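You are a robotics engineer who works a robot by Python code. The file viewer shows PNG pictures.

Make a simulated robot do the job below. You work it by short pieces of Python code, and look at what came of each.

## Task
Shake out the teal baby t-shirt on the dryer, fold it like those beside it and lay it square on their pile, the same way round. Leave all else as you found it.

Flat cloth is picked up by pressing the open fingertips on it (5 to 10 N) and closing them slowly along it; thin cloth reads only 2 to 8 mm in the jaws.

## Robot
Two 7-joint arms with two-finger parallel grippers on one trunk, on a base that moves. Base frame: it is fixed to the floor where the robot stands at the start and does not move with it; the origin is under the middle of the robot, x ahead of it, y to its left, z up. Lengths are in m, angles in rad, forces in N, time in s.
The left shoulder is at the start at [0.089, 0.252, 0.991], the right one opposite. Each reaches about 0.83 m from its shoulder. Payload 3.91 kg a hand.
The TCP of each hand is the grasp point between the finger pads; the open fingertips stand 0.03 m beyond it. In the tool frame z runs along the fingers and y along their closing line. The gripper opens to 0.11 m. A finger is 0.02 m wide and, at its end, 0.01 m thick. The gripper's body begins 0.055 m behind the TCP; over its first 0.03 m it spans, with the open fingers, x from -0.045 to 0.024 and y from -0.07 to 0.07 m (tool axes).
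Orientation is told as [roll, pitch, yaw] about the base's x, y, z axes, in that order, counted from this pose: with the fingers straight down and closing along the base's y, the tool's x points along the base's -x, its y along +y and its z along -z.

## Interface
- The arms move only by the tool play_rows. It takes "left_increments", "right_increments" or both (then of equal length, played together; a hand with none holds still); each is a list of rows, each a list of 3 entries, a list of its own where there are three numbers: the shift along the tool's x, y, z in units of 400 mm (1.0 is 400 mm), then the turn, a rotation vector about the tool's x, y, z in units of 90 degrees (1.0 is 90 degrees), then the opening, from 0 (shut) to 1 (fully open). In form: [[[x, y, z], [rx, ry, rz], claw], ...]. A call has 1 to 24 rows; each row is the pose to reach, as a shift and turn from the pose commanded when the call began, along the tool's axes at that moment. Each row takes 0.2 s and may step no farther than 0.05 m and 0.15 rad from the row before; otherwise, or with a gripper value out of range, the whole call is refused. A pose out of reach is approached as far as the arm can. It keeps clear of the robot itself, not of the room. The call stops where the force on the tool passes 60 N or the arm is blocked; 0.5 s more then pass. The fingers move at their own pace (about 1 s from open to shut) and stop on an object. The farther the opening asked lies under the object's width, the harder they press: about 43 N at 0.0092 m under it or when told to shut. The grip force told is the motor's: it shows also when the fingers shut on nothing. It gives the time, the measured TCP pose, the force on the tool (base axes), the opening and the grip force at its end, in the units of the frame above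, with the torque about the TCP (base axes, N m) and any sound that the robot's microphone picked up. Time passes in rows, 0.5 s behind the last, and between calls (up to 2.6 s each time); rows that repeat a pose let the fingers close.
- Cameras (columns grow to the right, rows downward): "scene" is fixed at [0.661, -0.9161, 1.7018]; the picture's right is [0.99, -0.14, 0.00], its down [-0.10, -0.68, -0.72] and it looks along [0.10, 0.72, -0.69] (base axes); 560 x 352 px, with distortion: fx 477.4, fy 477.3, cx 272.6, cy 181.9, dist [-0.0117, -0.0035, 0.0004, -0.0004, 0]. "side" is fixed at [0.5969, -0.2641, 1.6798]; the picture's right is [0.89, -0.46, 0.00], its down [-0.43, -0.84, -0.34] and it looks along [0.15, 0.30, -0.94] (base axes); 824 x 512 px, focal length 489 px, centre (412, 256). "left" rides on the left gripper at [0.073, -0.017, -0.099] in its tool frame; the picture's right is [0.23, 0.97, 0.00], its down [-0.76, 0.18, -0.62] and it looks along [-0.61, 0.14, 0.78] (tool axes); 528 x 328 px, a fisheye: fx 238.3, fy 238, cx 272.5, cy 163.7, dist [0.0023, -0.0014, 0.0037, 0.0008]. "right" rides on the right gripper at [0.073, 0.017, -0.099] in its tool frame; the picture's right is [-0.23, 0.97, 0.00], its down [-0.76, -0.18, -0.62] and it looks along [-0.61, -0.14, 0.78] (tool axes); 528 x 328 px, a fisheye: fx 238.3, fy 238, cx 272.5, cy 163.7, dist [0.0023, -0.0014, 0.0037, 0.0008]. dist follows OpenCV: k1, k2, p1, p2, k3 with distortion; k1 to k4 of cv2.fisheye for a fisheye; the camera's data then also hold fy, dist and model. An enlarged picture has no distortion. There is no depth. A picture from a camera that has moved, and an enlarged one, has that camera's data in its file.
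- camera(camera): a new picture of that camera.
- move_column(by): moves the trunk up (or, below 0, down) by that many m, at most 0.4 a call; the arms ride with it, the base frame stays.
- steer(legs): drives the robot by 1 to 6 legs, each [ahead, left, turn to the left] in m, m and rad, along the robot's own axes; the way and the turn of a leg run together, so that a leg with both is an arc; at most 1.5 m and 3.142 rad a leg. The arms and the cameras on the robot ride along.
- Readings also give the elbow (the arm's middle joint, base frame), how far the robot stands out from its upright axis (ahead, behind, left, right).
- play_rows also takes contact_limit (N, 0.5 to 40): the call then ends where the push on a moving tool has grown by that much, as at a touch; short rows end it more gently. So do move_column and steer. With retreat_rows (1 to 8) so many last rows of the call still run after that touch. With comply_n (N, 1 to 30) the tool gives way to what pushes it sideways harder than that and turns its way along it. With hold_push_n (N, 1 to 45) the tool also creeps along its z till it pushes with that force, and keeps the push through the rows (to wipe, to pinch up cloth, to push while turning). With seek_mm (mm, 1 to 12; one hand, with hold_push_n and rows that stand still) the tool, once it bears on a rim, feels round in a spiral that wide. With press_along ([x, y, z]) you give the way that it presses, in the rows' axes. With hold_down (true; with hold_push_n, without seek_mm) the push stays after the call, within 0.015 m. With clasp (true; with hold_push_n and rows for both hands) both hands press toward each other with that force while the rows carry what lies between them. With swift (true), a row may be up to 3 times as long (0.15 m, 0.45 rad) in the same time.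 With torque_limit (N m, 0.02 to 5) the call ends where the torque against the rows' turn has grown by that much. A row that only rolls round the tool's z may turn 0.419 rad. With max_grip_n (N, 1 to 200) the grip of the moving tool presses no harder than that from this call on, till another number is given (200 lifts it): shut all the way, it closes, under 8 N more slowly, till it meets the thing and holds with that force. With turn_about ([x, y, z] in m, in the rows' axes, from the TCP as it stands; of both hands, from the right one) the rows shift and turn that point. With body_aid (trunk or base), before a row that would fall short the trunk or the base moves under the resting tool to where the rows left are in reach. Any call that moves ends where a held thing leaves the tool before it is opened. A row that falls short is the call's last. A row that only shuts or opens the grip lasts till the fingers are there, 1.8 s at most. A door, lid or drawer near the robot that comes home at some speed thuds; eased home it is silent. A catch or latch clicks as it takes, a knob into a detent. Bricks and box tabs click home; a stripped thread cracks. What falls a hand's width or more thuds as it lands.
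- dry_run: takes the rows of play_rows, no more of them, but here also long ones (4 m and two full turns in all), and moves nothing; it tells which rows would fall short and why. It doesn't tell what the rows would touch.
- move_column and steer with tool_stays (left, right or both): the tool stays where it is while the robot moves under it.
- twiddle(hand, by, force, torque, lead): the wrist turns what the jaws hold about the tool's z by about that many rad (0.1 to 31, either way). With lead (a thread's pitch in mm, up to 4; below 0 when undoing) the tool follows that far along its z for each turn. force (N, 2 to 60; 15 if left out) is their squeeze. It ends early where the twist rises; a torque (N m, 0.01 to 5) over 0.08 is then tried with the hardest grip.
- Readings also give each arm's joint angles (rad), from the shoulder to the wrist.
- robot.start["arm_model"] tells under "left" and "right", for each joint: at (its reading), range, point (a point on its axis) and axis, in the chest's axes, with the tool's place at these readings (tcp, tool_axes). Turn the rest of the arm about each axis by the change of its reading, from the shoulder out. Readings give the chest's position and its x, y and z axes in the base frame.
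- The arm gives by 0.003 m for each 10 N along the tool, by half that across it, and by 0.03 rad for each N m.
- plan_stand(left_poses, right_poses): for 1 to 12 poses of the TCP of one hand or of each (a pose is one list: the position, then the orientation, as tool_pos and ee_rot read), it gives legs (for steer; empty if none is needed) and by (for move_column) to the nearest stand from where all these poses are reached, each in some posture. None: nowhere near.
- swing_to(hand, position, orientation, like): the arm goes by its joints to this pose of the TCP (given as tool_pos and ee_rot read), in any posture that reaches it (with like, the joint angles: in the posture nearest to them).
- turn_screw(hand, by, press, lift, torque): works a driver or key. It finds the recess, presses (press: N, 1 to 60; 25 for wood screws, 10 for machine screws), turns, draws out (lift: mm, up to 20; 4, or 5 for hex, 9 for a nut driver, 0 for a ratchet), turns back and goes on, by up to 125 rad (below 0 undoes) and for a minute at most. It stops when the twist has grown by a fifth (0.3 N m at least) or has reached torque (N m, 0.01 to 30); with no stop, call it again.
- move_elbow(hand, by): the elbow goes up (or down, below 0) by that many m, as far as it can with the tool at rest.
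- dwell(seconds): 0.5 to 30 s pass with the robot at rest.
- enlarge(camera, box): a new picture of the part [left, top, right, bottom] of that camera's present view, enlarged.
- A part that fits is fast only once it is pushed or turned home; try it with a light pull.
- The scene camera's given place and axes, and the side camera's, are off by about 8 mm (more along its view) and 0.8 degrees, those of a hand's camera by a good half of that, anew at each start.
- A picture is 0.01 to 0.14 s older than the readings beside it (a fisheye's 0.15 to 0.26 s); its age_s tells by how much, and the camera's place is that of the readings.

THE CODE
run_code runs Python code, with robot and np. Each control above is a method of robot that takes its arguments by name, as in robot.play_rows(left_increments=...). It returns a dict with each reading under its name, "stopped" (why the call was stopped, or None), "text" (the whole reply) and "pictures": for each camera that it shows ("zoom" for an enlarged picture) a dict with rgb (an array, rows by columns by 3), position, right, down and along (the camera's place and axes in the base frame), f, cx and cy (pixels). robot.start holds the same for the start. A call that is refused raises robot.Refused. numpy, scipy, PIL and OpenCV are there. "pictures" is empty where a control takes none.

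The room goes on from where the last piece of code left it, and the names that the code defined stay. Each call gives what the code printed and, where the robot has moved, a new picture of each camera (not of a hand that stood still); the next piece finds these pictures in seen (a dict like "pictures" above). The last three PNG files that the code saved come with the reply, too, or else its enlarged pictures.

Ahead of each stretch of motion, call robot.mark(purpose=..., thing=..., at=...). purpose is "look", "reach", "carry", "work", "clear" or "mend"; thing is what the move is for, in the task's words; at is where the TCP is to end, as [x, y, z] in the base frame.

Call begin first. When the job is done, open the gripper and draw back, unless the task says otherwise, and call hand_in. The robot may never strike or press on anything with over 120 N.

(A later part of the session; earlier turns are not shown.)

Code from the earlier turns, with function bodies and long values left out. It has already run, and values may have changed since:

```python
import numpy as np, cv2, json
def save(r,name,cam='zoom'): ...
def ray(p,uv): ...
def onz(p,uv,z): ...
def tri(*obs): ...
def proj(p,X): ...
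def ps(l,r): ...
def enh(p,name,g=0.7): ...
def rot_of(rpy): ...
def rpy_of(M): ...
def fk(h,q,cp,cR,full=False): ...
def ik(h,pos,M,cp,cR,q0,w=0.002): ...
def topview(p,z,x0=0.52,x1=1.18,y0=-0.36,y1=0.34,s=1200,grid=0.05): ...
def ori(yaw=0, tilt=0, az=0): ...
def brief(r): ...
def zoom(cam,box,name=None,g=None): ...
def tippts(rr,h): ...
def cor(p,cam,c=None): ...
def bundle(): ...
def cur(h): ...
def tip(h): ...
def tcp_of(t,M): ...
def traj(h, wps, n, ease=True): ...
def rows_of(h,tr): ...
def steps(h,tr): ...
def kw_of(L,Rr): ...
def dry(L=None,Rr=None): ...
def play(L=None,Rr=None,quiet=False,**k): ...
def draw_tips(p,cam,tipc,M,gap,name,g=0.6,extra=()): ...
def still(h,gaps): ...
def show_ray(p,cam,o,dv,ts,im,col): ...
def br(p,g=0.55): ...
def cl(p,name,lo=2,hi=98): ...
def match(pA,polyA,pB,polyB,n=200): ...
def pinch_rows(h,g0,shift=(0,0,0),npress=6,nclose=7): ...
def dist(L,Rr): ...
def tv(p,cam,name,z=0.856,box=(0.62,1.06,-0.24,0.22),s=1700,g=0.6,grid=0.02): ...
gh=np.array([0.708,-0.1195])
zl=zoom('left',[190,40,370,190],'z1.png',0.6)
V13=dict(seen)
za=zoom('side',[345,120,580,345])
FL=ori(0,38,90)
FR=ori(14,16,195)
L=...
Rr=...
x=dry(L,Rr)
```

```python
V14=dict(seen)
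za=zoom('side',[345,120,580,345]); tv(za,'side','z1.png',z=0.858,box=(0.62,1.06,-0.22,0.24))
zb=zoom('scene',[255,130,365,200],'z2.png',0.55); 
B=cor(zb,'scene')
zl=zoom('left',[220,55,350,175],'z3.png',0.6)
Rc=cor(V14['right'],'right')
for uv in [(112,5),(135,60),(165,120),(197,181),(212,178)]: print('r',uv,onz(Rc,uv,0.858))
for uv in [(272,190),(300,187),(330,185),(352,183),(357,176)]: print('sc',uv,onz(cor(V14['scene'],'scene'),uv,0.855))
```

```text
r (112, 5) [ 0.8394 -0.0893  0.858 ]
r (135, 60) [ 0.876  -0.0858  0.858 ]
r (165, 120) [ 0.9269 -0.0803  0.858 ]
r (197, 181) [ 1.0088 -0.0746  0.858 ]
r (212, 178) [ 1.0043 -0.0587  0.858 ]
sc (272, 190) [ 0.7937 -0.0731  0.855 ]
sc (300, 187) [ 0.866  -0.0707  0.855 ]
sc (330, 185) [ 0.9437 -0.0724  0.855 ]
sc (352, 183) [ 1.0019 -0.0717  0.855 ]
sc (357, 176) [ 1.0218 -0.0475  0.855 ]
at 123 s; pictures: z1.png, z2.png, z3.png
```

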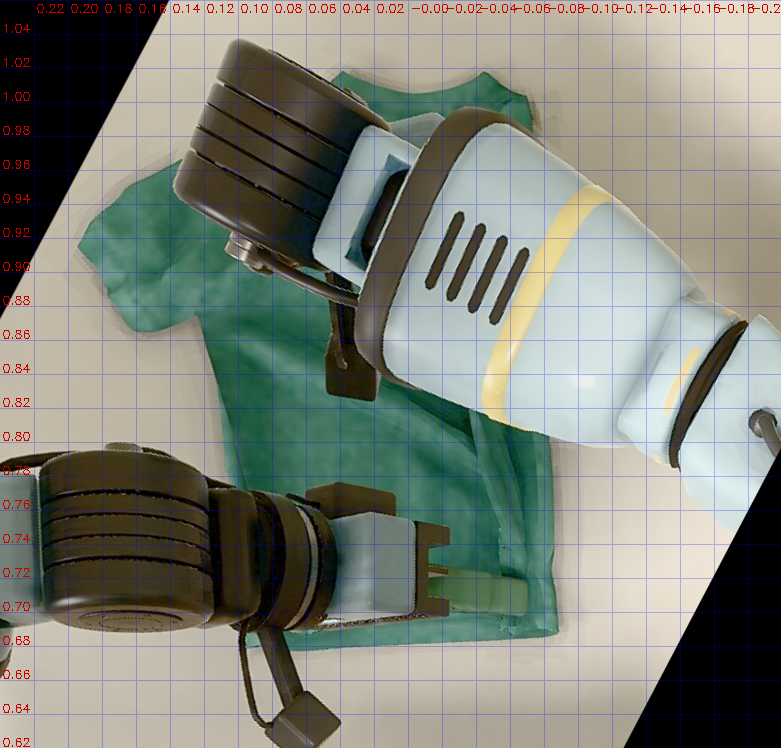

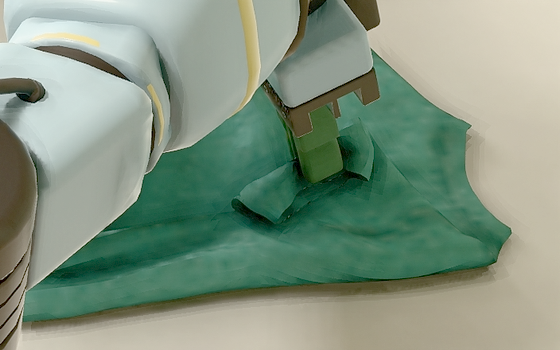

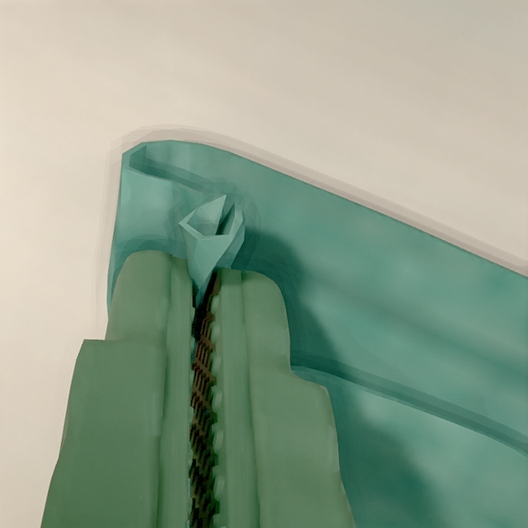

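```python
tl=tip('left');trr=tip('right')
L=traj('left',[(0.3,tl+[0,0.008,0.003],None,0.016),(0.65,tl+[0,0.03,0.006],None,0.02),(1,tl+[0,0.06,0.04],ori(0,30,90),0.025)],9,ease=False)
Rr=traj('right',[(0.3,trr+[-0.002,0.012,-0.001],ori(14,18,195),0.022),(0.65,trr+[-0.008,0.042,0.0],ori(14,22,198),0.028),(1,trr+[-0.025,0.05,0.045],ori(12,20,198),0.028)],9,ease=False)
x=dry(L,Rr)
if 'every row is in reach' in x['text']:
    robot.mark(purpose='clear',thing='folded right side of the teal baby t-shirt',at=Rr[-1][0].tolist())
    r=play(L,Rr)
    zb=zoom('scene',[255,115,365,200],'z2.png',0.55); zl=zoom('left',[150,20,400,200],'z3.png',0.6)
```

```text
L steps (np.float64(0.018), 0.044)
R steps (np.float64(0.022), 0.023)
every row is in reach
stopped: None t 125.2
left tip [ 0.7067 -0.006   0.9079] rpy [-29.9   0.1   0.2] F [-0.3, -0.2, -0.3] gap 0.025 grip 0.1 q [ 2.08  0.66 -1.63  2.11  1.62 -1.    1.42]
right tip [0.8996 0.0449 0.9212] rpy [  2.5 -19.8  11.5] F [0.0, 0.1, -0.3] gap 0.0274 grip 0.0 q [ 2.05  0.01 -1.5   1.22 -1.88  1.41 -2.13]
["left joints allow a turn about the tool's z of: [4.363, -1.571]", "right joints allow a turn about the tool's z of: [5.585, -0.873]"]
at 125 s; pictures: scene, right, left, side, z2.png, z3.png
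```

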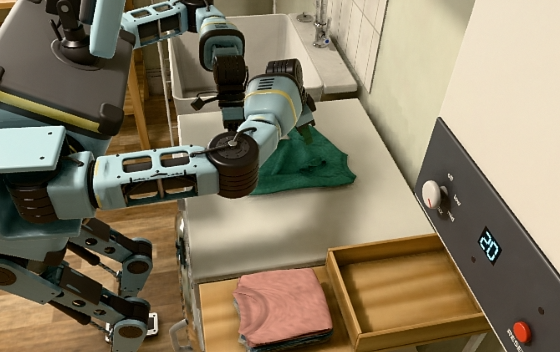

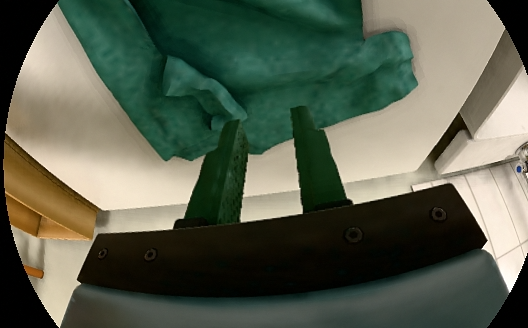

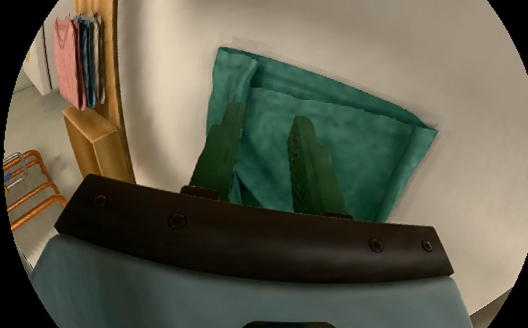

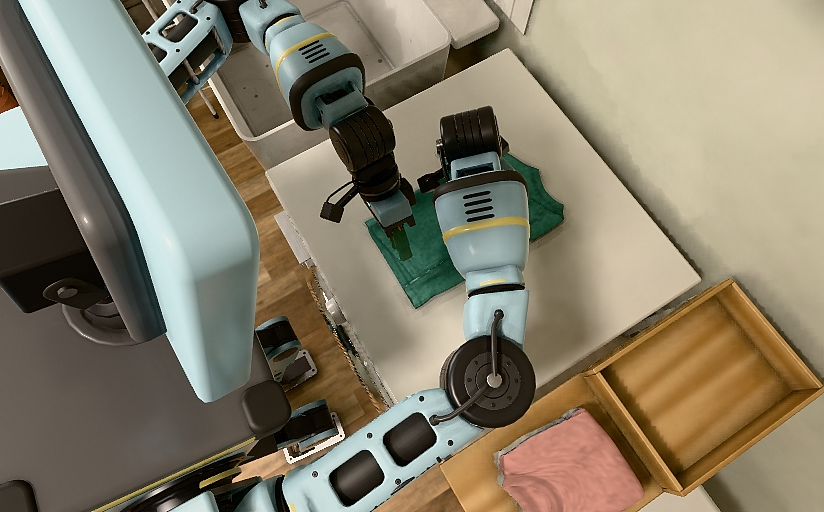

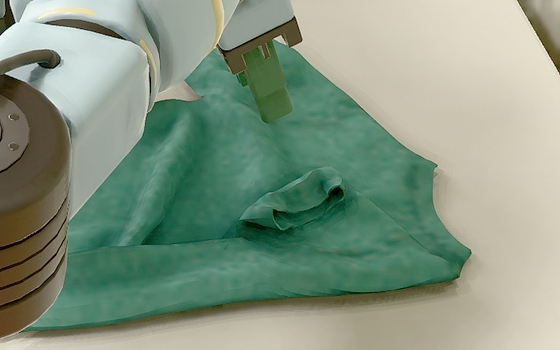

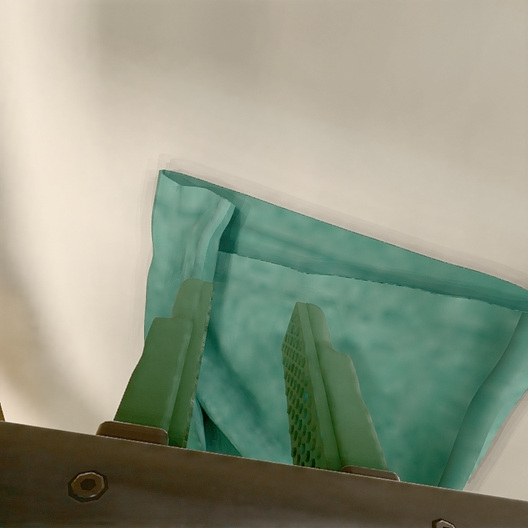

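```python
V15=dict(seen)
zr=zoom('right',[130,20,300,160],'z1.png',0.5)
zb=zoom('scene',[290,138,340,175],'z2.png',0.55)
zr2=zoom('right',[340,10,440,120],'z3.png',0.5)
```

```text
at 125 s; pictures: z1.png, z2.png, z3.png
```

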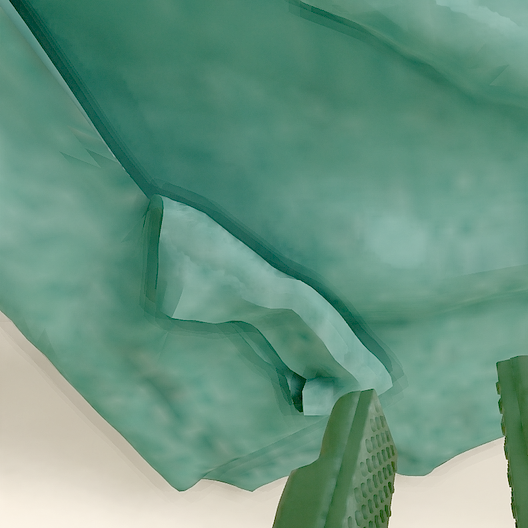

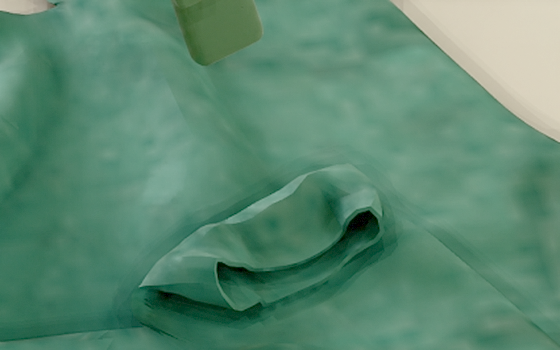

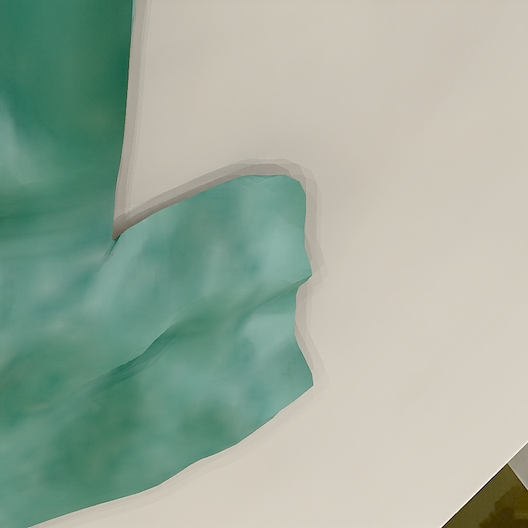

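```python
Rz,B=cor(zr,'right'),cor(zb,'scene')
for n,a,b in [('near fold',(160,196),(140,287)),('near corner',(171,318),(217,262)),('far corner',(304,413),(370,209)),('far fold',(390,385),(345,165)),('mid top',(295,310),(270,210))]:
    print(n,tri((Rz,a),(B,b)))
R2=cor(zr2,'right')
for uv in [(115,238),(300,180),(312,273),(314,385),(150,490)]: print(uv,onz(R2,uv,0.857),onz(R2,uv,0.865))
```

```text
near fold (array([ 0.8699, -0.0223,  0.8716]), [0.004935412880277341, 0.004935412880277231])
near corner (array([ 0.8921, -0.0281,  0.8853]), [0.0019867320718935685, 0.0019867320718934896])
far corner (array([ 0.9415, -0.0035,  0.8784]), [0.0013968068410668527, 0.0013968068410667312])
far fold (array([0.9421, 0.0276, 0.8679]), [0.001395695653735197, 0.0013956956537353334])
mid top (array([0.9104, 0.0028, 0.8708]), [0.0071197556812523976, 0.007119755681252297])
(115, 238) [0.8701 0.1243 0.857 ] [0.8659 0.1198 0.865 ]
(300, 180) [0.8602 0.1628 0.857 ] [0.8565 0.1563 0.865 ]
(312, 273) [0.8817 0.1795 0.857 ] [0.8769 0.1722 0.865 ]
(314, 385) [0.9156 0.2021 0.857 ] [0.9091 0.1936 0.865 ]
(150, 490) [0.9529 0.1687 0.857 ] [0.9446 0.1619 0.865 ]
at 125 s; pictures: none, as the robot has not moved
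```

```python
SR=ori(16,16,197)
Rr=traj('right',[(0.27,(0.925,-0.035,0.908),SR,0.004),(0.42,(0.932,-0.05,0.874),SR,0.004),(0.62,(0.917,-0.008,0.8705),ori(16,18,197),0.004),(0.84,(0.899,0.036,0.8705),ori(16,20,198),0.004),(1,(0.885,0.04,0.912),ori(12,18,198),0.004)],20,ease=False)
L=traj('left',[(0.5,(0.73,0.14,0.94),ori(8,15,100),0.03),(1,(0.83,0.225,0.94),ori(20,5,130),0.03)],20)
x=dry(L,Rr)
if 'every row is in reach' in x['text']:
    robot.mark(purpose='mend',thing='right cuff of the teal baby t-shirt (brush it flat)',at=Rr[-1][0].tolist())
    r=play(L,Rr)
    zb=zoom('scene',[255,115,365,200],'z2.png',0.55); zr=zoom('right',[100,10,330,170],'z1.png',0.5)
```

```text
L steps (np.float64(0.017), 0.037)
R steps (np.float64(0.021), 0.024)
every row is in reach
stopped: None t 129.7
left tip [0.8297 0.2242 0.9392] rpy [-4.6 -1.8 20.1] F [-0.7, -0.1, 0.2] gap 0.0297 grip 0.1 q [ 2.27  0.85 -1.72  1.72  1.7  -1.47  1.21]
right tip [0.8835 0.0409 0.9107] rpy [  1.6 -17.6  11.7] F [-0.1, -1.2, -0.3] gap 0.004 grip 0.1 q [ 2.04  0.02 -1.5   1.26 -1.87  1.44 -2.11]
["left joints allow a turn about the tool's z of: [4.189, -1.745]", "right joints allow a turn about the tool's z of: [5.585, -0.873]"]
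at 130 s; pictures: scene, right, left, side, z2.png, z1.png
```

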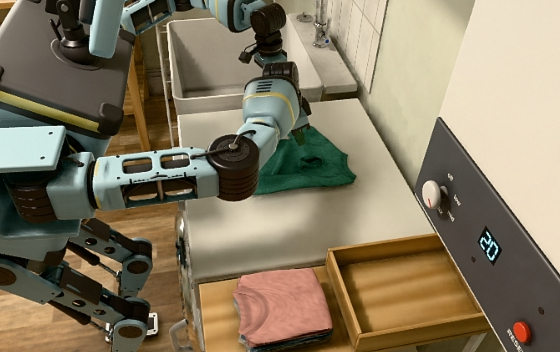

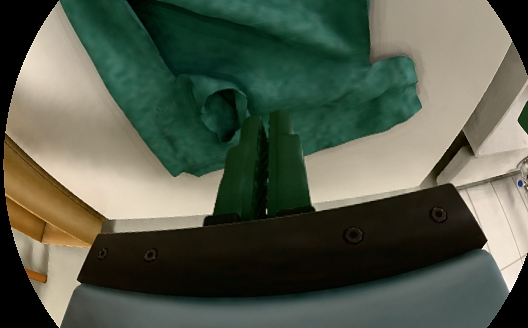

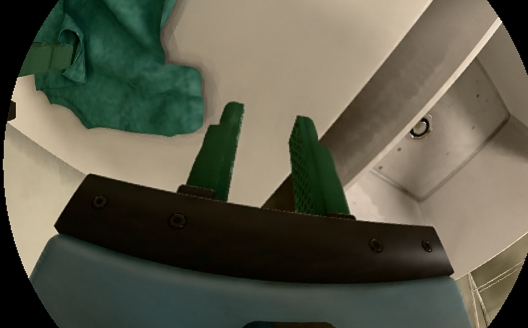

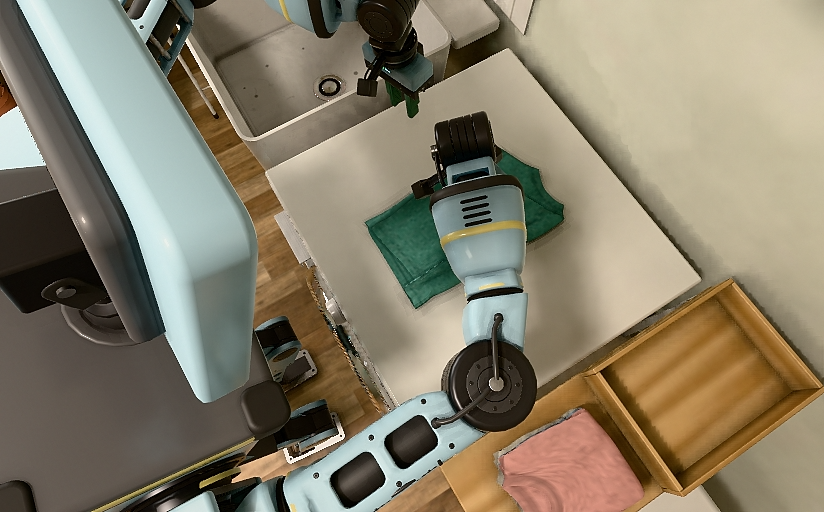

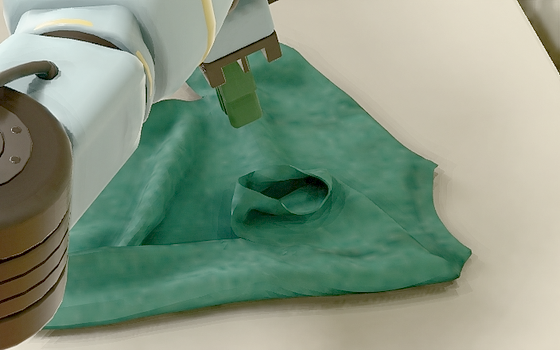

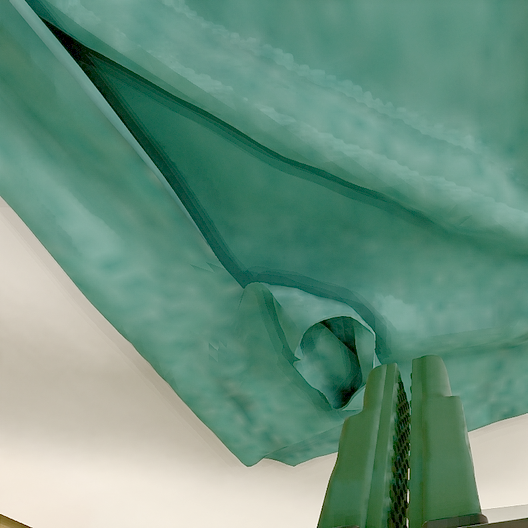

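```python
V16=dict(seen)
zr=zoom('right',[165,60,270,155],'z1.png',0.5)
zb=zoom('scene',[290,138,340,175],'z2.png',0.55)
zl=zoom('left',[30,0,230,150],'z3.png',0.5)
```

```text
at 130 s; pictures: z1.png, z2.png, z3.png
```

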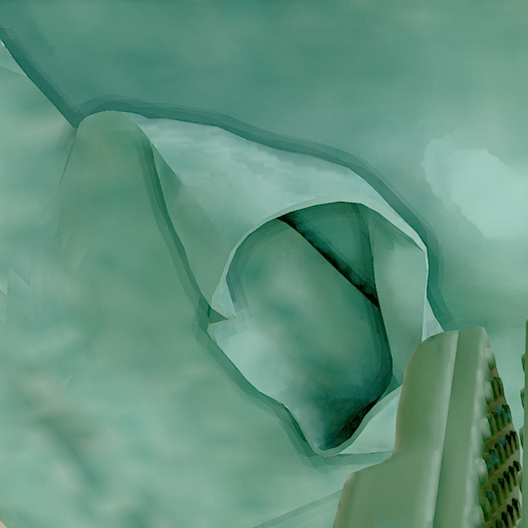

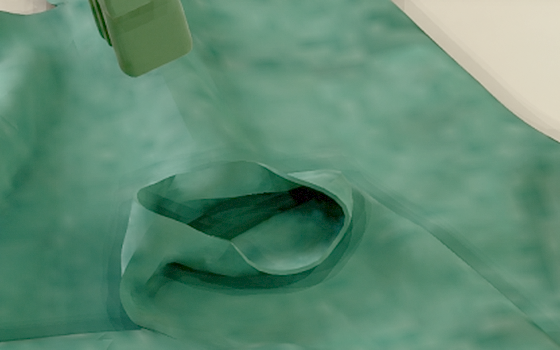

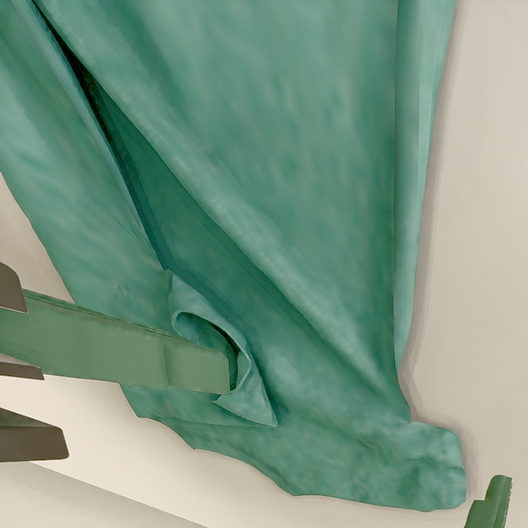

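```python
Rz,B=cor(zr,'right'),cor(zb,'scene')
print('seam near',tri((Rz,(226,320)),(B,(232,241))))
print('base near',tri((Rz,(80,122)),(B,(140,326))))
print('far lip'); match(Rz,[(228,270),(270,218),(330,201),(380,212),(425,255)],B,[(232,241),(180,225),(138,196),(160,180),(215,163),(255,163),(290,178)])
print('near lip'); match(Rz,[(210,328),(250,382),(290,412),(325,452),(365,415)],B,[(232,241),(255,268),(290,273),(325,255),(347,215),(335,195),(300,180)])
```

```text
seam near (array([ 0.9011, -0.01  ,  0.8765]), [0.0013677731090211474, 0.0013677731090209124])
base near (array([ 0.8724, -0.0262,  0.8621]), [0.0020408843591012563, 0.0020408843591012966])
far lip
(228, 270) [140. 195.] [ 0.8765 -0.0031  0.8912] 0.0
(270, 218) [138. 196.] [0.8763 0.0034 0.8833] 0.0019
(330, 201) [138. 196.] [0.8786 0.0116 0.8764] 0.0015
(380, 212) [157. 209.] [0.8869 0.0178 0.8666] 0.0
(425, 255) [171. 177.] [0.8916 0.0246 0.8724] 0.0
near lip
(210, 328) [255. 268.] [ 0.9073 -0.0151  0.8708] 0.0009
(250, 382) [304. 266.] [ 0.9229 -0.0121  0.8684] 0.0001
(290, 412) [330. 246.] [ 0.9313 -0.006   0.8693] 0.0
(325, 452) [305. 182.] [0.9245 0.0025 0.8862] 0.0
(365, 415) [343. 222.] [0.9384 0.008  0.8652] 0.0001
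at 130 s; pictures: none, as the robot has not moved
```

```python
GR=ori(18,15,200)
c=np.array([0.911,0.004])
Rr=traj('right',[(0.5,(*c,0.90),GR,0.056),(1,(*c,0.8665),GR,0.056)],7)
Rr+=[(Rr[-1][0],GR,g) for g in (0.045,0.034,0.023,0.012,0,0)]
robot.mark(purpose='mend',thing='right cuff of the teal baby t-shirt (lay it flat)',at=Rr[-1][0].tolist())
r=play(None,Rr)
zr=zoom('right',[190,50,340,180],'z1.png',0.5)
zb=zoom('scene',[290,138,340,175],'z2.png',0.55)
```

```text
stopped: None t 138.4
left tip [0.8295 0.2242 0.939 ] rpy [-4.7 -1.7 20.1] F [0.1, 0.0, -0.1] gap 0.0297 grip 0.1 q [ 2.27  0.85 -1.72  1.72  1.7  -1.47  1.21]
right tip [0.9129 0.0032 0.8663] rpy [  0.8 -14.8  17.6] F [-0.6, -0.3, 0.0] gap 0.0018 grip 8.2 q [ 1.98  0.07 -1.53  1.16 -1.85  1.37 -2.35]
["right joints allow a turn about the tool's z of: [5.76, -0.698]"]
at 140 s; pictures: scene, right, side, z1.png, z2.png
```

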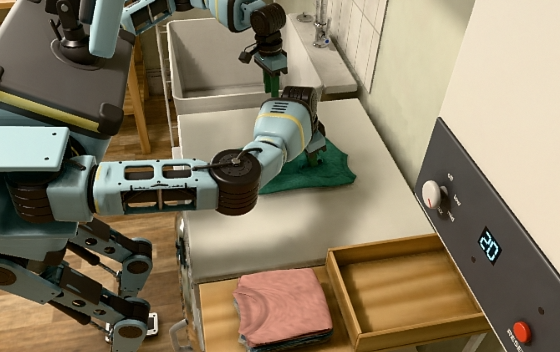

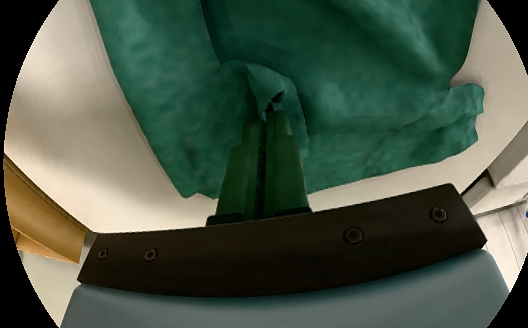

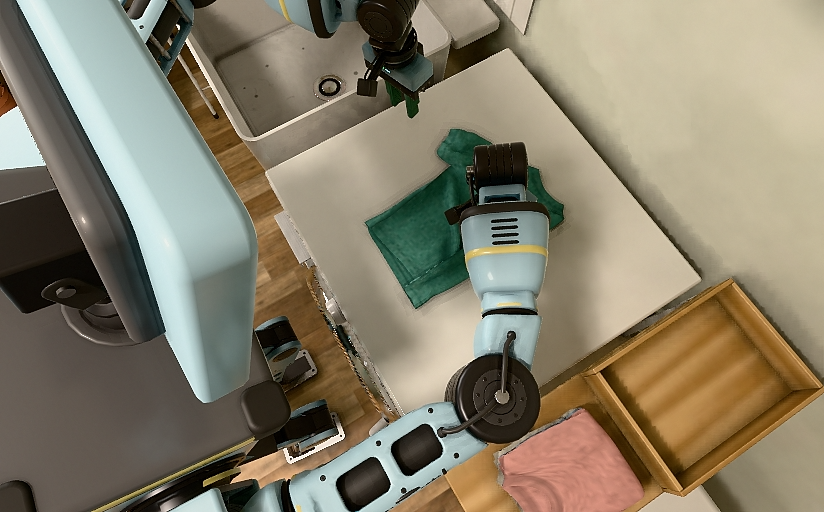

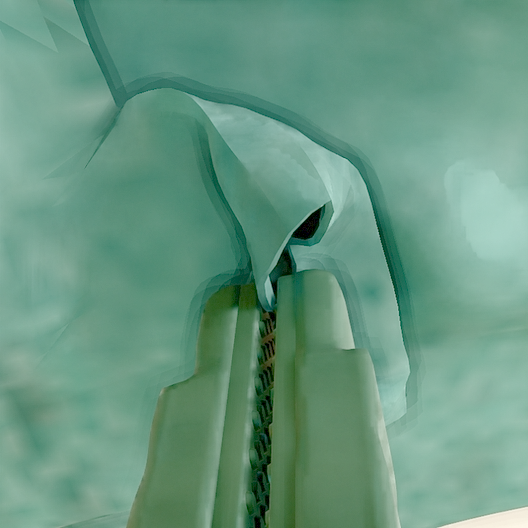

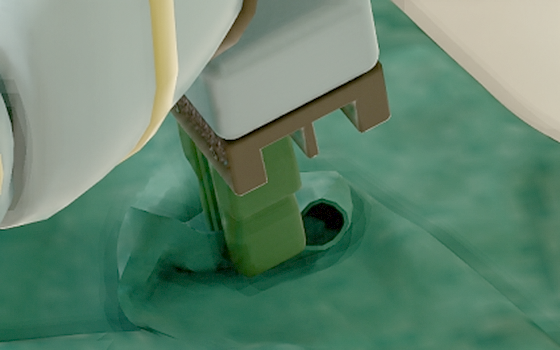

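```python
print([onz(cor(zr,'right'),uv,0.864) for uv in [(360,170),(395,280),(408,400)]])
t0=tip('right')
Rr=traj('right',[(0.2,t0+[-0.004,0.011,0.008],ori(18,17,195),0),(0.42,t0+[-0.011,0.028,0.001],ori(18,20,190),0),(0.58,t0+[-0.015,0.038,0.001],None,0.018),(0.76,t0+[-0.023,0.056,0.003],ori(18,22,192),0.02),(1,t0+[-0.05,0.06,0.05],ori(12,20,198),0.028)],13,ease=False)
x=dry(None,Rr)
if 'every row is in reach' in x['text']:
    robot.mark(purpose='mend',thing='right cuff of the teal baby t-shirt (lay it flat)',at=Rr[-1][0].tolist())
    r=play(None,Rr)
    zb=zoom('scene',[255,115,365,200],'z2.png',0.55); zr=zoom('right',[100,10,330,190],'z1.png',0.5); zl=zoom('left',[30,0,230,150],'z3.png',0.5)
```

```text
[array([0.8768, 0.0113, 0.864 ]), array([0.8997, 0.0217, 0.864 ]), array([0.9347, 0.0318, 0.864 ])]
R steps (np.float64(0.024), 0.039)
every row is in reach
stopped: None t 147.1
left tip [0.8294 0.2243 0.939 ] rpy [-4.7 -1.7 20.1] F [0.5, -0.1, -0.4] gap 0.0297 grip 0.0 q [ 2.27  0.85 -1.72  1.72  1.7  -1.47  1.21]
right tip [0.8623 0.0631 0.9162] rpy [  2.  -20.4  11.9] F [-0.2, -0.1, 0.2] gap 0.0285 grip 0.0 q [ 2.05  0.   -1.51  1.35 -1.92  1.44 -2.  ]
["right joints allow a turn about the tool's z of: [5.411, -1.047]"]
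at 147 s; pictures: scene, right, side, z2.png, z1.png, z3.png
```

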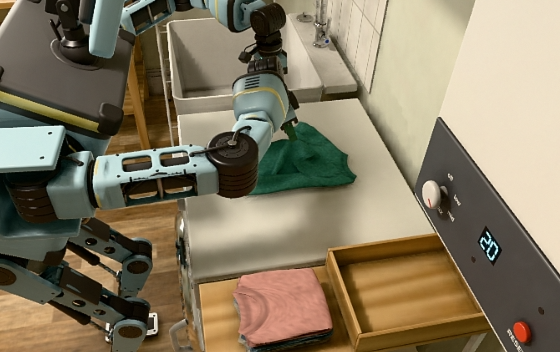

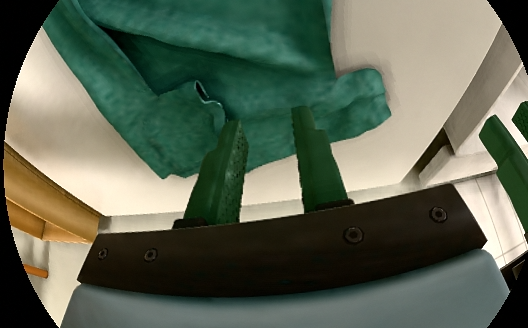

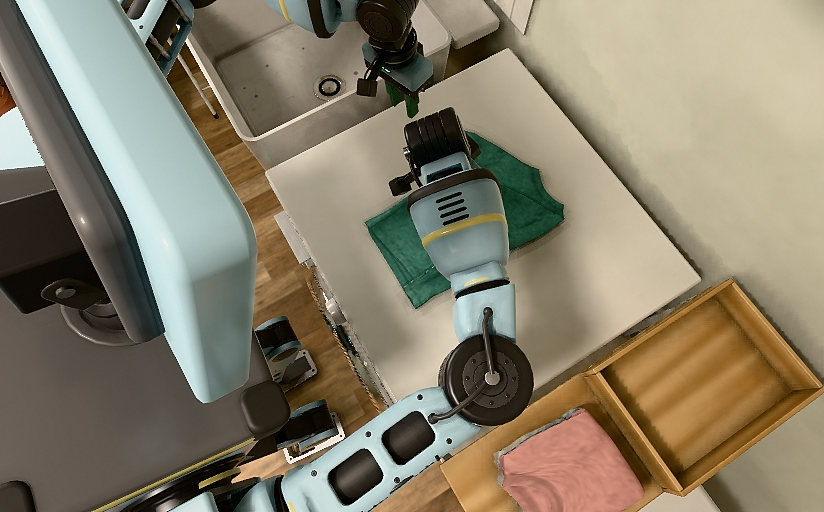

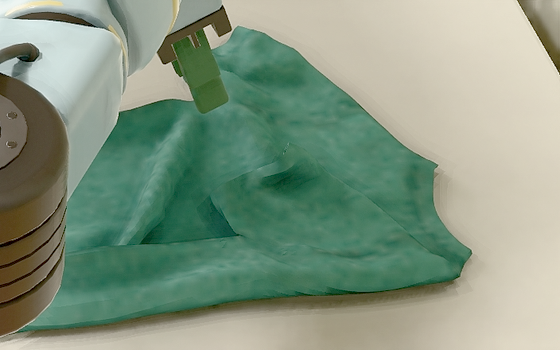

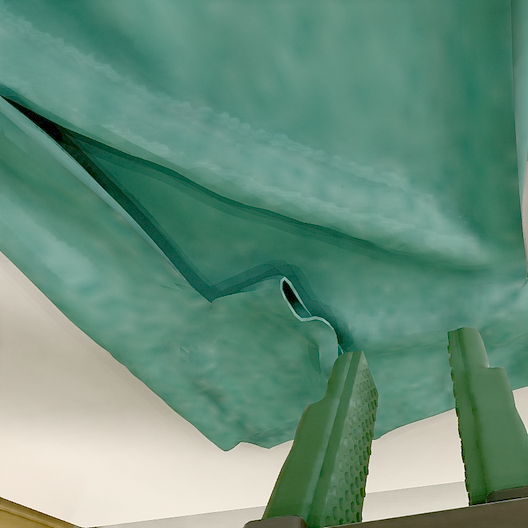

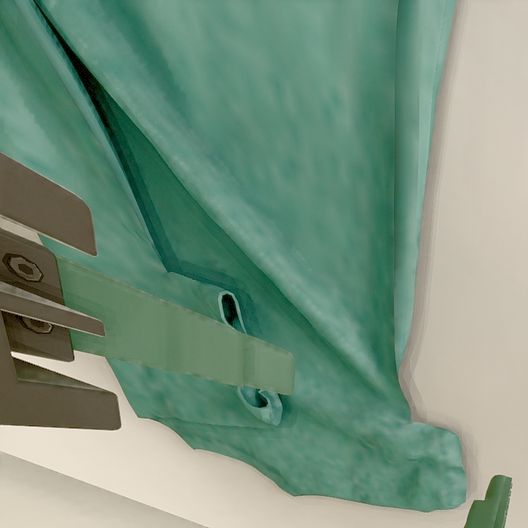

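```python
MRh=ori(3,3,90); MLs=ori(32,3,122)
gh=np.array([0.700,0.0865]); gs_=np.array([0.893,0.171])
Rr=traj('right',[(0.65,(0.72,0.083,0.91),ori(5,4,170),0.026),(1,(*gh,0.875),MRh,0.026)],10)
L=traj('left',[(0.3,None,None,0.028),(0.75,(0.885,0.18,0.915),ori(30,3,122),0.026),(1,(*gs_,0.885),MLs,0.026)],10)
x=dry(L,Rr)
if 'every row is in reach' in x['text']:
    robot.mark(purpose='reach',thing='left cuff and left hem corner of the teal baby t-shirt',at=[*gs_,0.885])
    r=play(L,Rr)
    zl=zoom('left',[180,20,370,190]); draw_tips(zl,'left',(*gs_,0.853),MLs,0.026,'z1.png')
    zr=zoom('right',[170,30,360,190]); draw_tips(zr,'right',(*gh,0.853),MRh,0.026,'z2.png')
    za=zoom('side',[345,120,580,345]); tv(za,'side','z3.png',z=0.858,box=(0.62,1.06,-0.22,0.24))
```

```text
L steps (np.float64(0.028), 0.049)
R steps (np.float64(0.027), 0.061)
every row is in reach
stopped: None t 149.6
left tip [0.8934 0.1705 0.8851] rpy [-3.   0.2 31.9] F [-0.5, 0.1, -0.6] gap 0.026 grip 0.0 q [ 2.16  0.57 -1.75  1.37  1.69 -1.41  1.34]
right tip [0.6986 0.0864 0.8752] rpy [-3.   0.6  2.8] F [0.0, 0.1, 0.7] gap 0.0259 grip 0.1 q [ 1.94 -0.13 -1.5   1.49 -1.7   1.7  -1.59]
["left joints allow a turn about the tool's z of: [4.363, -1.571]", "right joints allow a turn about the tool's z of: [4.538, -1.396]"]
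at 150 s; pictures: scene, right, left, side, z1.png, z2.png, z3.png
```

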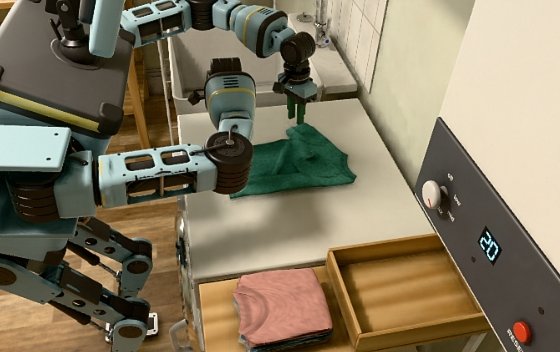

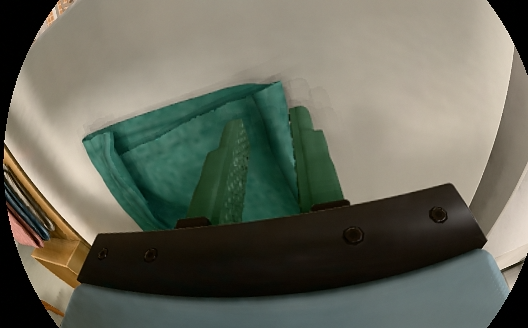

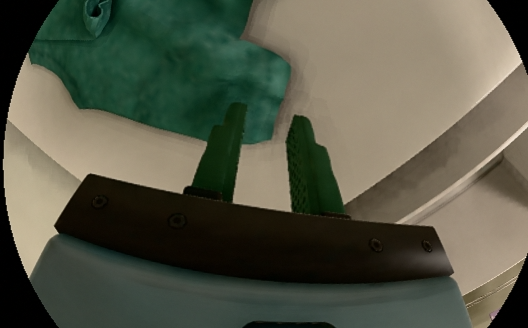

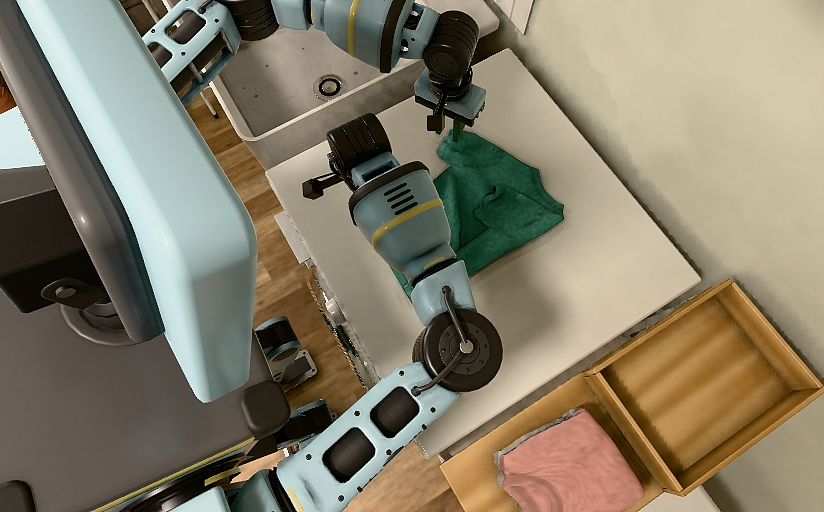

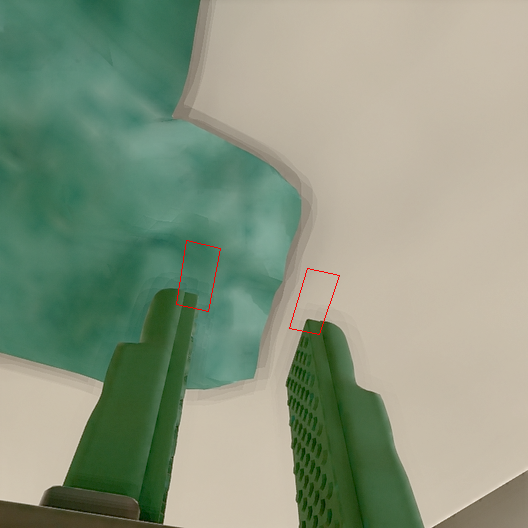

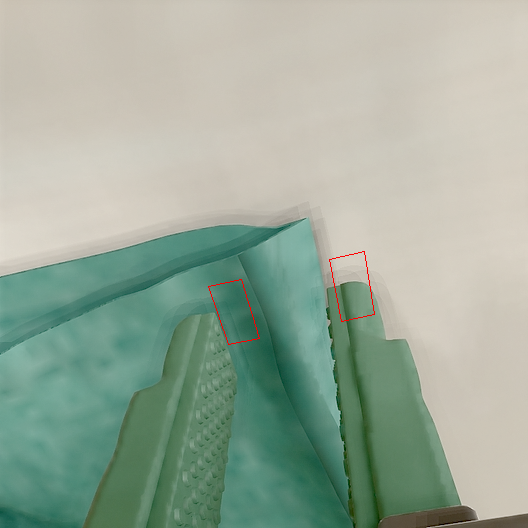

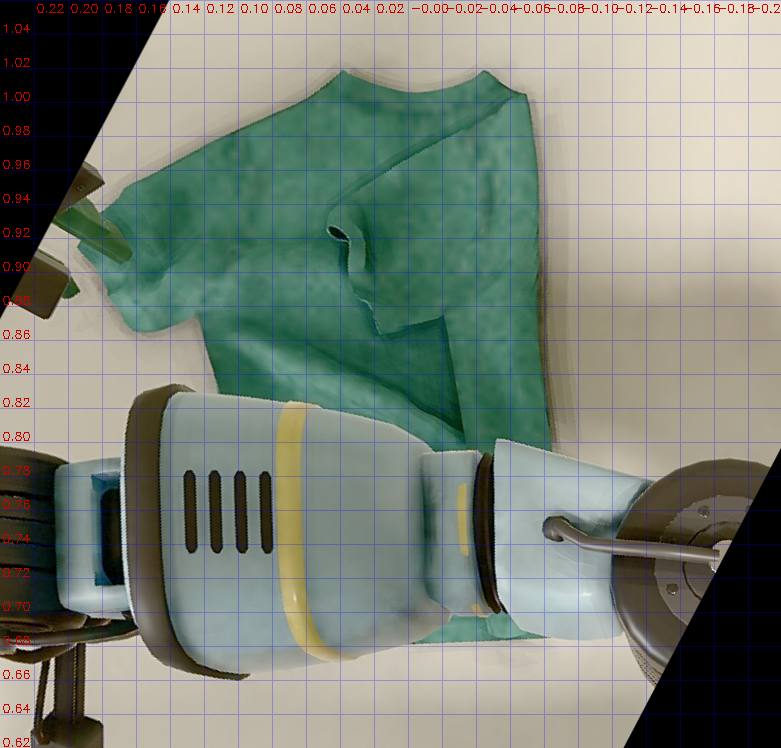

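```python
def edge_pinch(h,g0,side,npress=5,nclose=6,nhold=2):
    # side: +1/-1, the tool-y side of the finger that stands still
    p,M=cur(h); out=[(p,M,g0)]*npress
    y=M[:,1].copy(); y[2]=0; y/=np.linalg.norm(y)
    for g in list(np.linspace(g0,0,nclose+1)[1:])+[0]*nhold:
        out.append((p+side*y*(g0-max(g,0.003))/2,M,g))
    return out
gs_=np.array([0.8935,0.1675]); gh=np.array([0.701,0.0855])
L=traj('left',[(1,(*gs_,0.861),MLs,0.026)],3); Rr=traj('right',[(1,(*gh,0.861),MRh,0.026)],3)
robot.mark(purpose='reach',thing='left cuff and left hem corner of the teal baby t-shirt',at=[*gs_,0.884])
r=play(L,Rr,quiet=True)
robot.mark(purpose='work',thing='left cuff and left hem corner of the teal baby t-shirt',at=[0.90,0.158,0.884])
r=play(edge_pinch('left',0.026,-1),edge_pinch('right',0.026,-1),hold_push_n=6)
zl=zoom('left',[180,40,370,190],'z1.png',0.55); zr=zoom('right',[170,40,360,190],'z2.png',0.55)
```

```text
stopped: None t 158.2
left tip [0.9016 0.1587 0.853 ] rpy [-3.  -0.5 32.1] F [0.2, 0.8, 6.2] gap 0.0034 grip 5.7 q [ 2.1   0.52 -1.75  1.33  1.64 -1.36  1.36]
right tip [0.7016 0.0759 0.8519] rpy [-2.8 -0.3  3. ] F [-0.7, 1.3, 5.5] gap 0.0039 grip 13.6 q [ 1.91 -0.09 -1.54  1.52 -1.74  1.66 -1.59]
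["left joints allow a turn about the tool's z of: [4.363, -1.571]", "right joints allow a turn about the tool's z of: [4.712, -1.396]"]
at 158 s; pictures: scene, right, left, side, z1.png, z2.png
```

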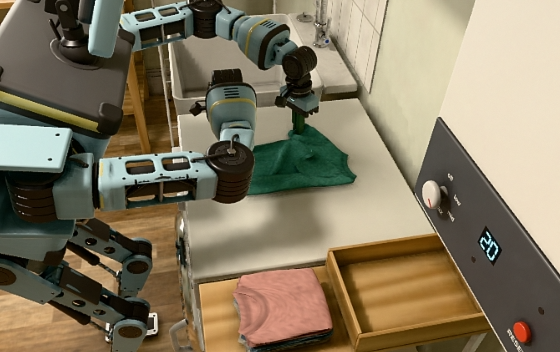

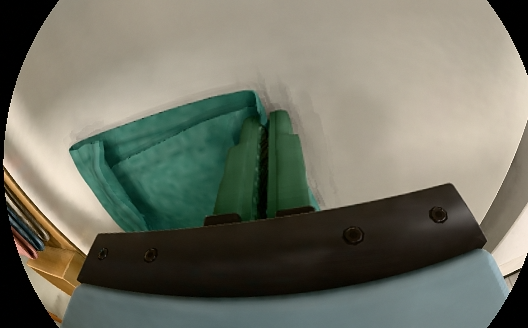

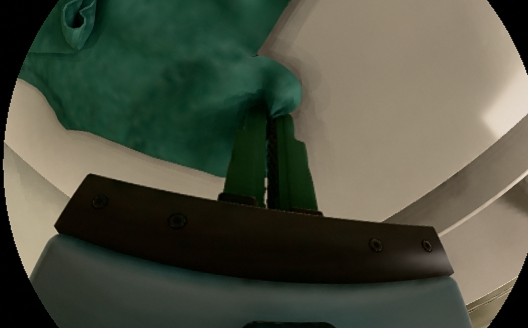

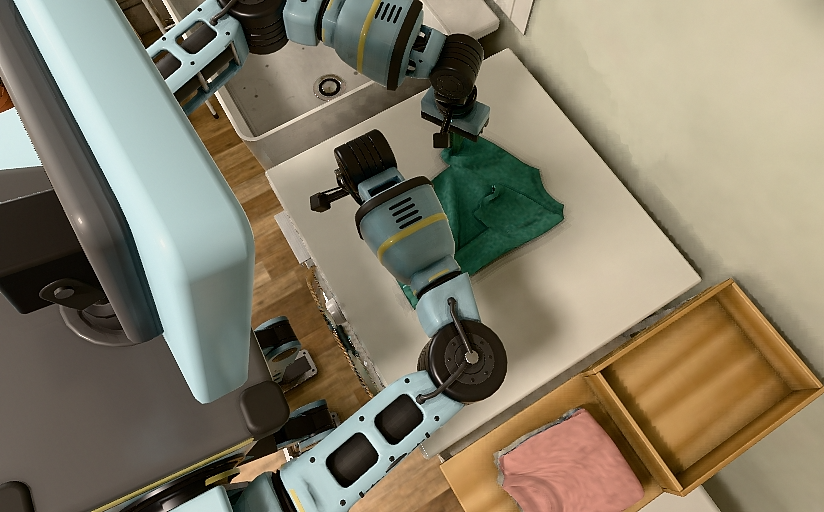

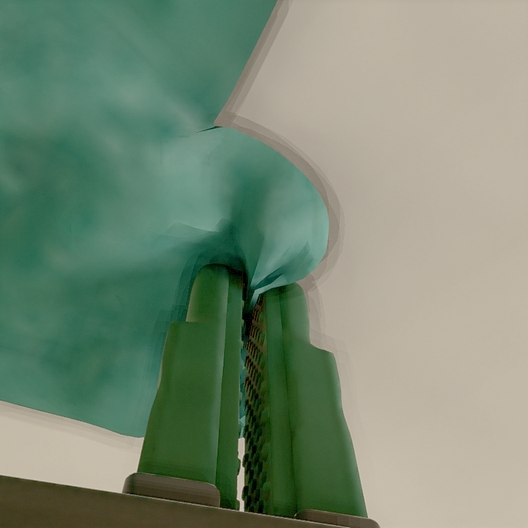

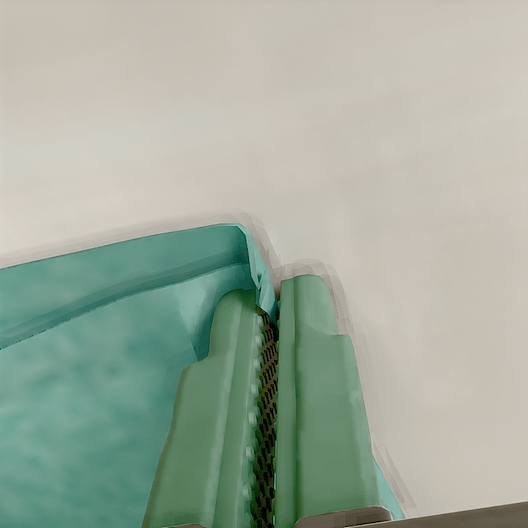

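```python
FR=ori(4,36,258); FL=ori(-22,15,250)
tl=tip('left');trr=tip('right')
Rr=traj('right',[(0.08,trr,None,0),(0.3,(0.7015,0.074,0.866),ori(3,4,258),0),(0.54,(0.702,0.063,0.873),ori(3,15,258),0),(0.78,(0.7025,0.051,0.872),ori(4,27,258),0),(1,(0.703,0.042,0.867),FR,0)],15)
L=traj('left',[(0.08,tl,None,0),(0.3,(0.903,0.138,0.897),ori(20,1,250),0),(0.54,(0.907,0.08,0.924),ori(5,6,250),0),(0.78,(0.911,0.025,0.908),ori(-10,11,250),0),(1,(0.913,-0.003,0.878),FL,0)],15)
x=dry(L,Rr)
if 'every row is in reach' in x['text']:
    robot.mark(purpose='work',thing='teal baby t-shirt (fold the left side in)',at=L[-1][0].tolist())
    r=play(L,Rr)
    zl=zoom('left',[130,0,440,200],'z1.png',0.55); zr=zoom('right',[170,40,360,190],'z2.png',0.55)
    za=zoom('side',[345,120,580,345]); tv(za,'side','z3.png',z=0.858,box=(0.62,1.06,-0.22,0.24))
```

```text
L steps (np.float64(0.025), 0.096)
R steps (np.float64(0.007), 0.072)
every row is in reach
stopped: None t 161.7
left tip [ 0.9119 -0.0032  0.874 ] rpy [ 14.8   0.7 -21.9] F [0.5, 0.0, 0.3] gap 0.0022 grip 43.0 q [ 2.13 -0.07 -1.8   0.87  1.55 -1.58  0.56]
right tip [0.7037 0.0402 0.8646] rpy [35.  -9.3  1. ] F [0.8, 0.1, -0.3] gap 0.0035 grip 13.0 q [ 1.68  0.42 -1.39  2.06 -2.02  1.14 -1.61]
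["left joints allow a turn about the tool's z of: [3.491, -2.443]", "right joints allow a turn about the tool's z of: [5.236, -2.967]"]
at 162 s; pictures: scene, right, left, side, z1.png, z2.png, z3.png
```

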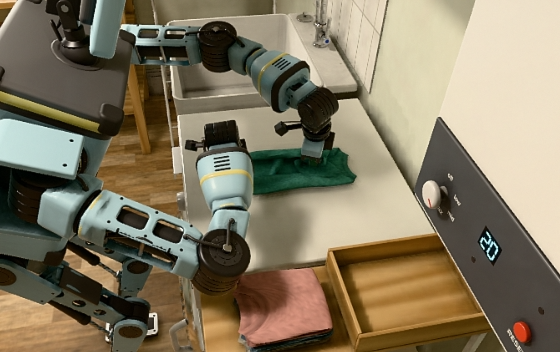

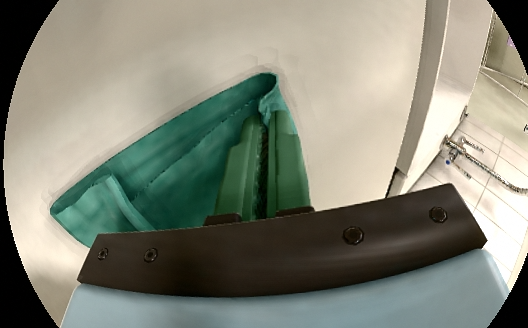

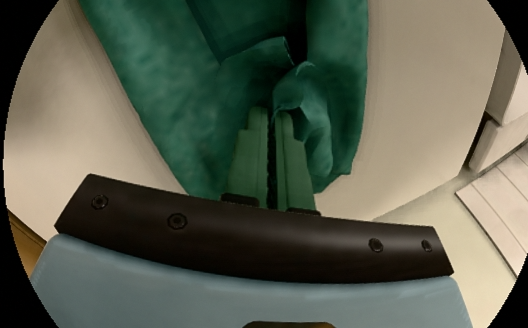

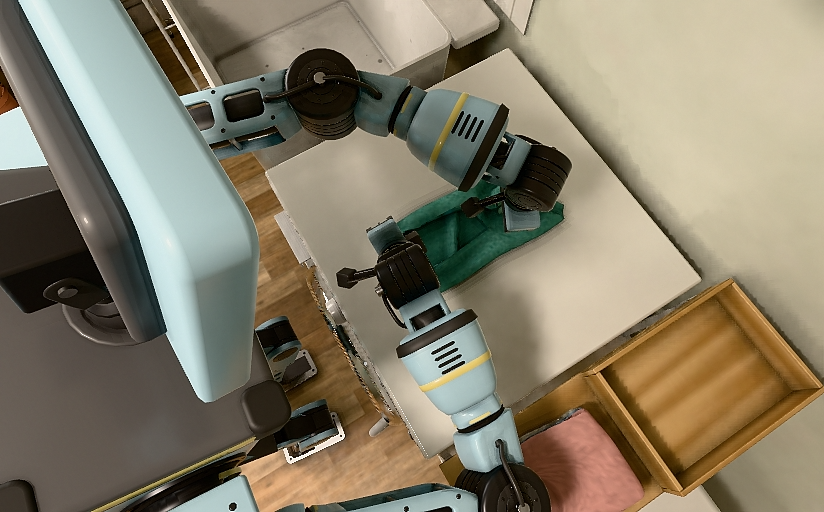

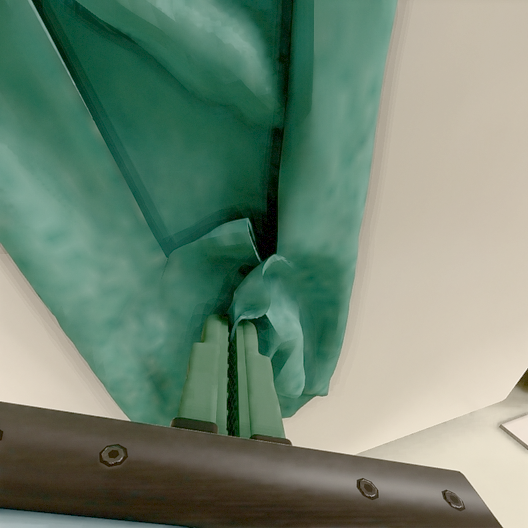

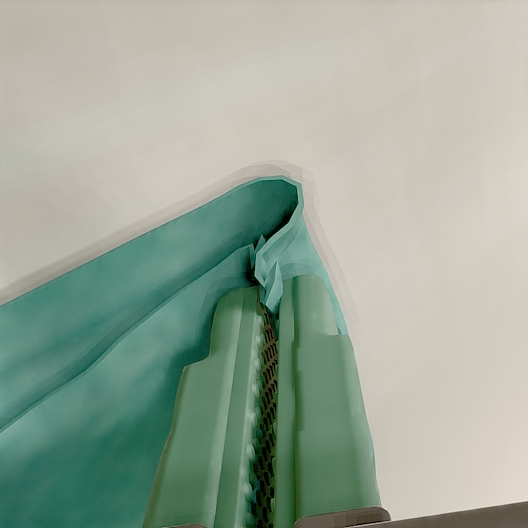

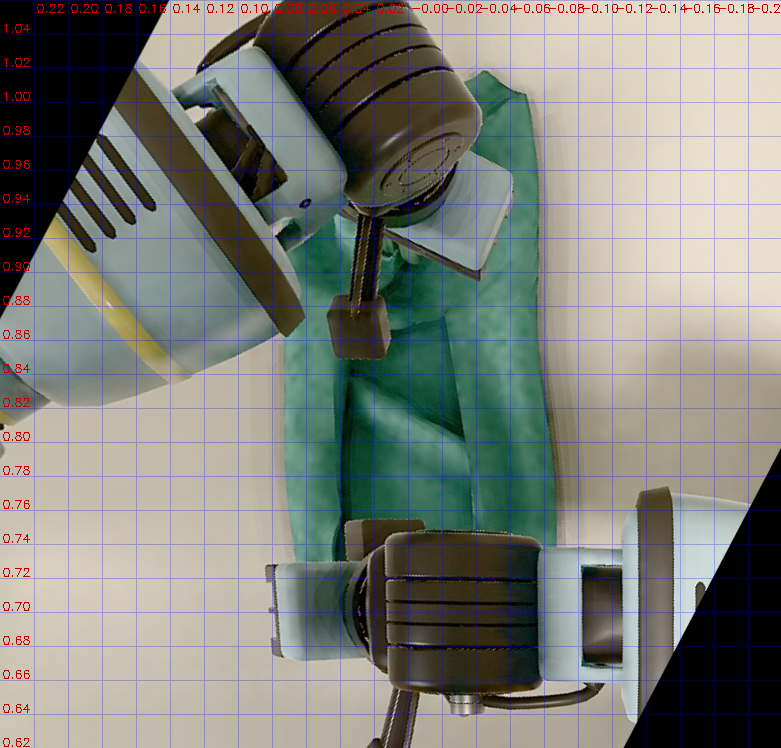

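```python
V17=dict(seen)
zb=zoom('scene',[250,135,365,200],'z2.png',0.55)
C=cor(zl,'left')
for uv in [(394,10),(375,150),(355,270),(335,370),(327,394),(5,250),(130,420)]: print('l',uv,onz(C,uv,0.859))
Rz=cor(zr,'right')
for uv in [(301,183),(303,225),(340,320)]: print('r',uv,onz(Rz,uv,0.860))
print(onz(cor(V17['right'],'right'),(51,210),0.856))
```

```text
l (394, 10) [0.8177 0.0728 0.859 ]
l (375, 150) [0.8536 0.074  0.859 ]
l (355, 270) [0.9038 0.0735 0.859 ]
l (335, 370) [0.9746 0.07   0.859 ]
l (327, 394) [0.9978 0.066  0.859 ]
l (5, 250) [ 0.8594 -0.0796  0.859 ]
l (130, 420) [ 0.9653 -0.0738  0.859 ]
r (301, 183) [0.6738 0.0519 0.86  ]
r (303, 225) [0.6842 0.0511 0.86  ]
r (340, 320) [0.7188 0.0606 0.86  ]
[ 0.6809 -0.0997  0.856 ]
at 162 s; pictures: z2.png
```

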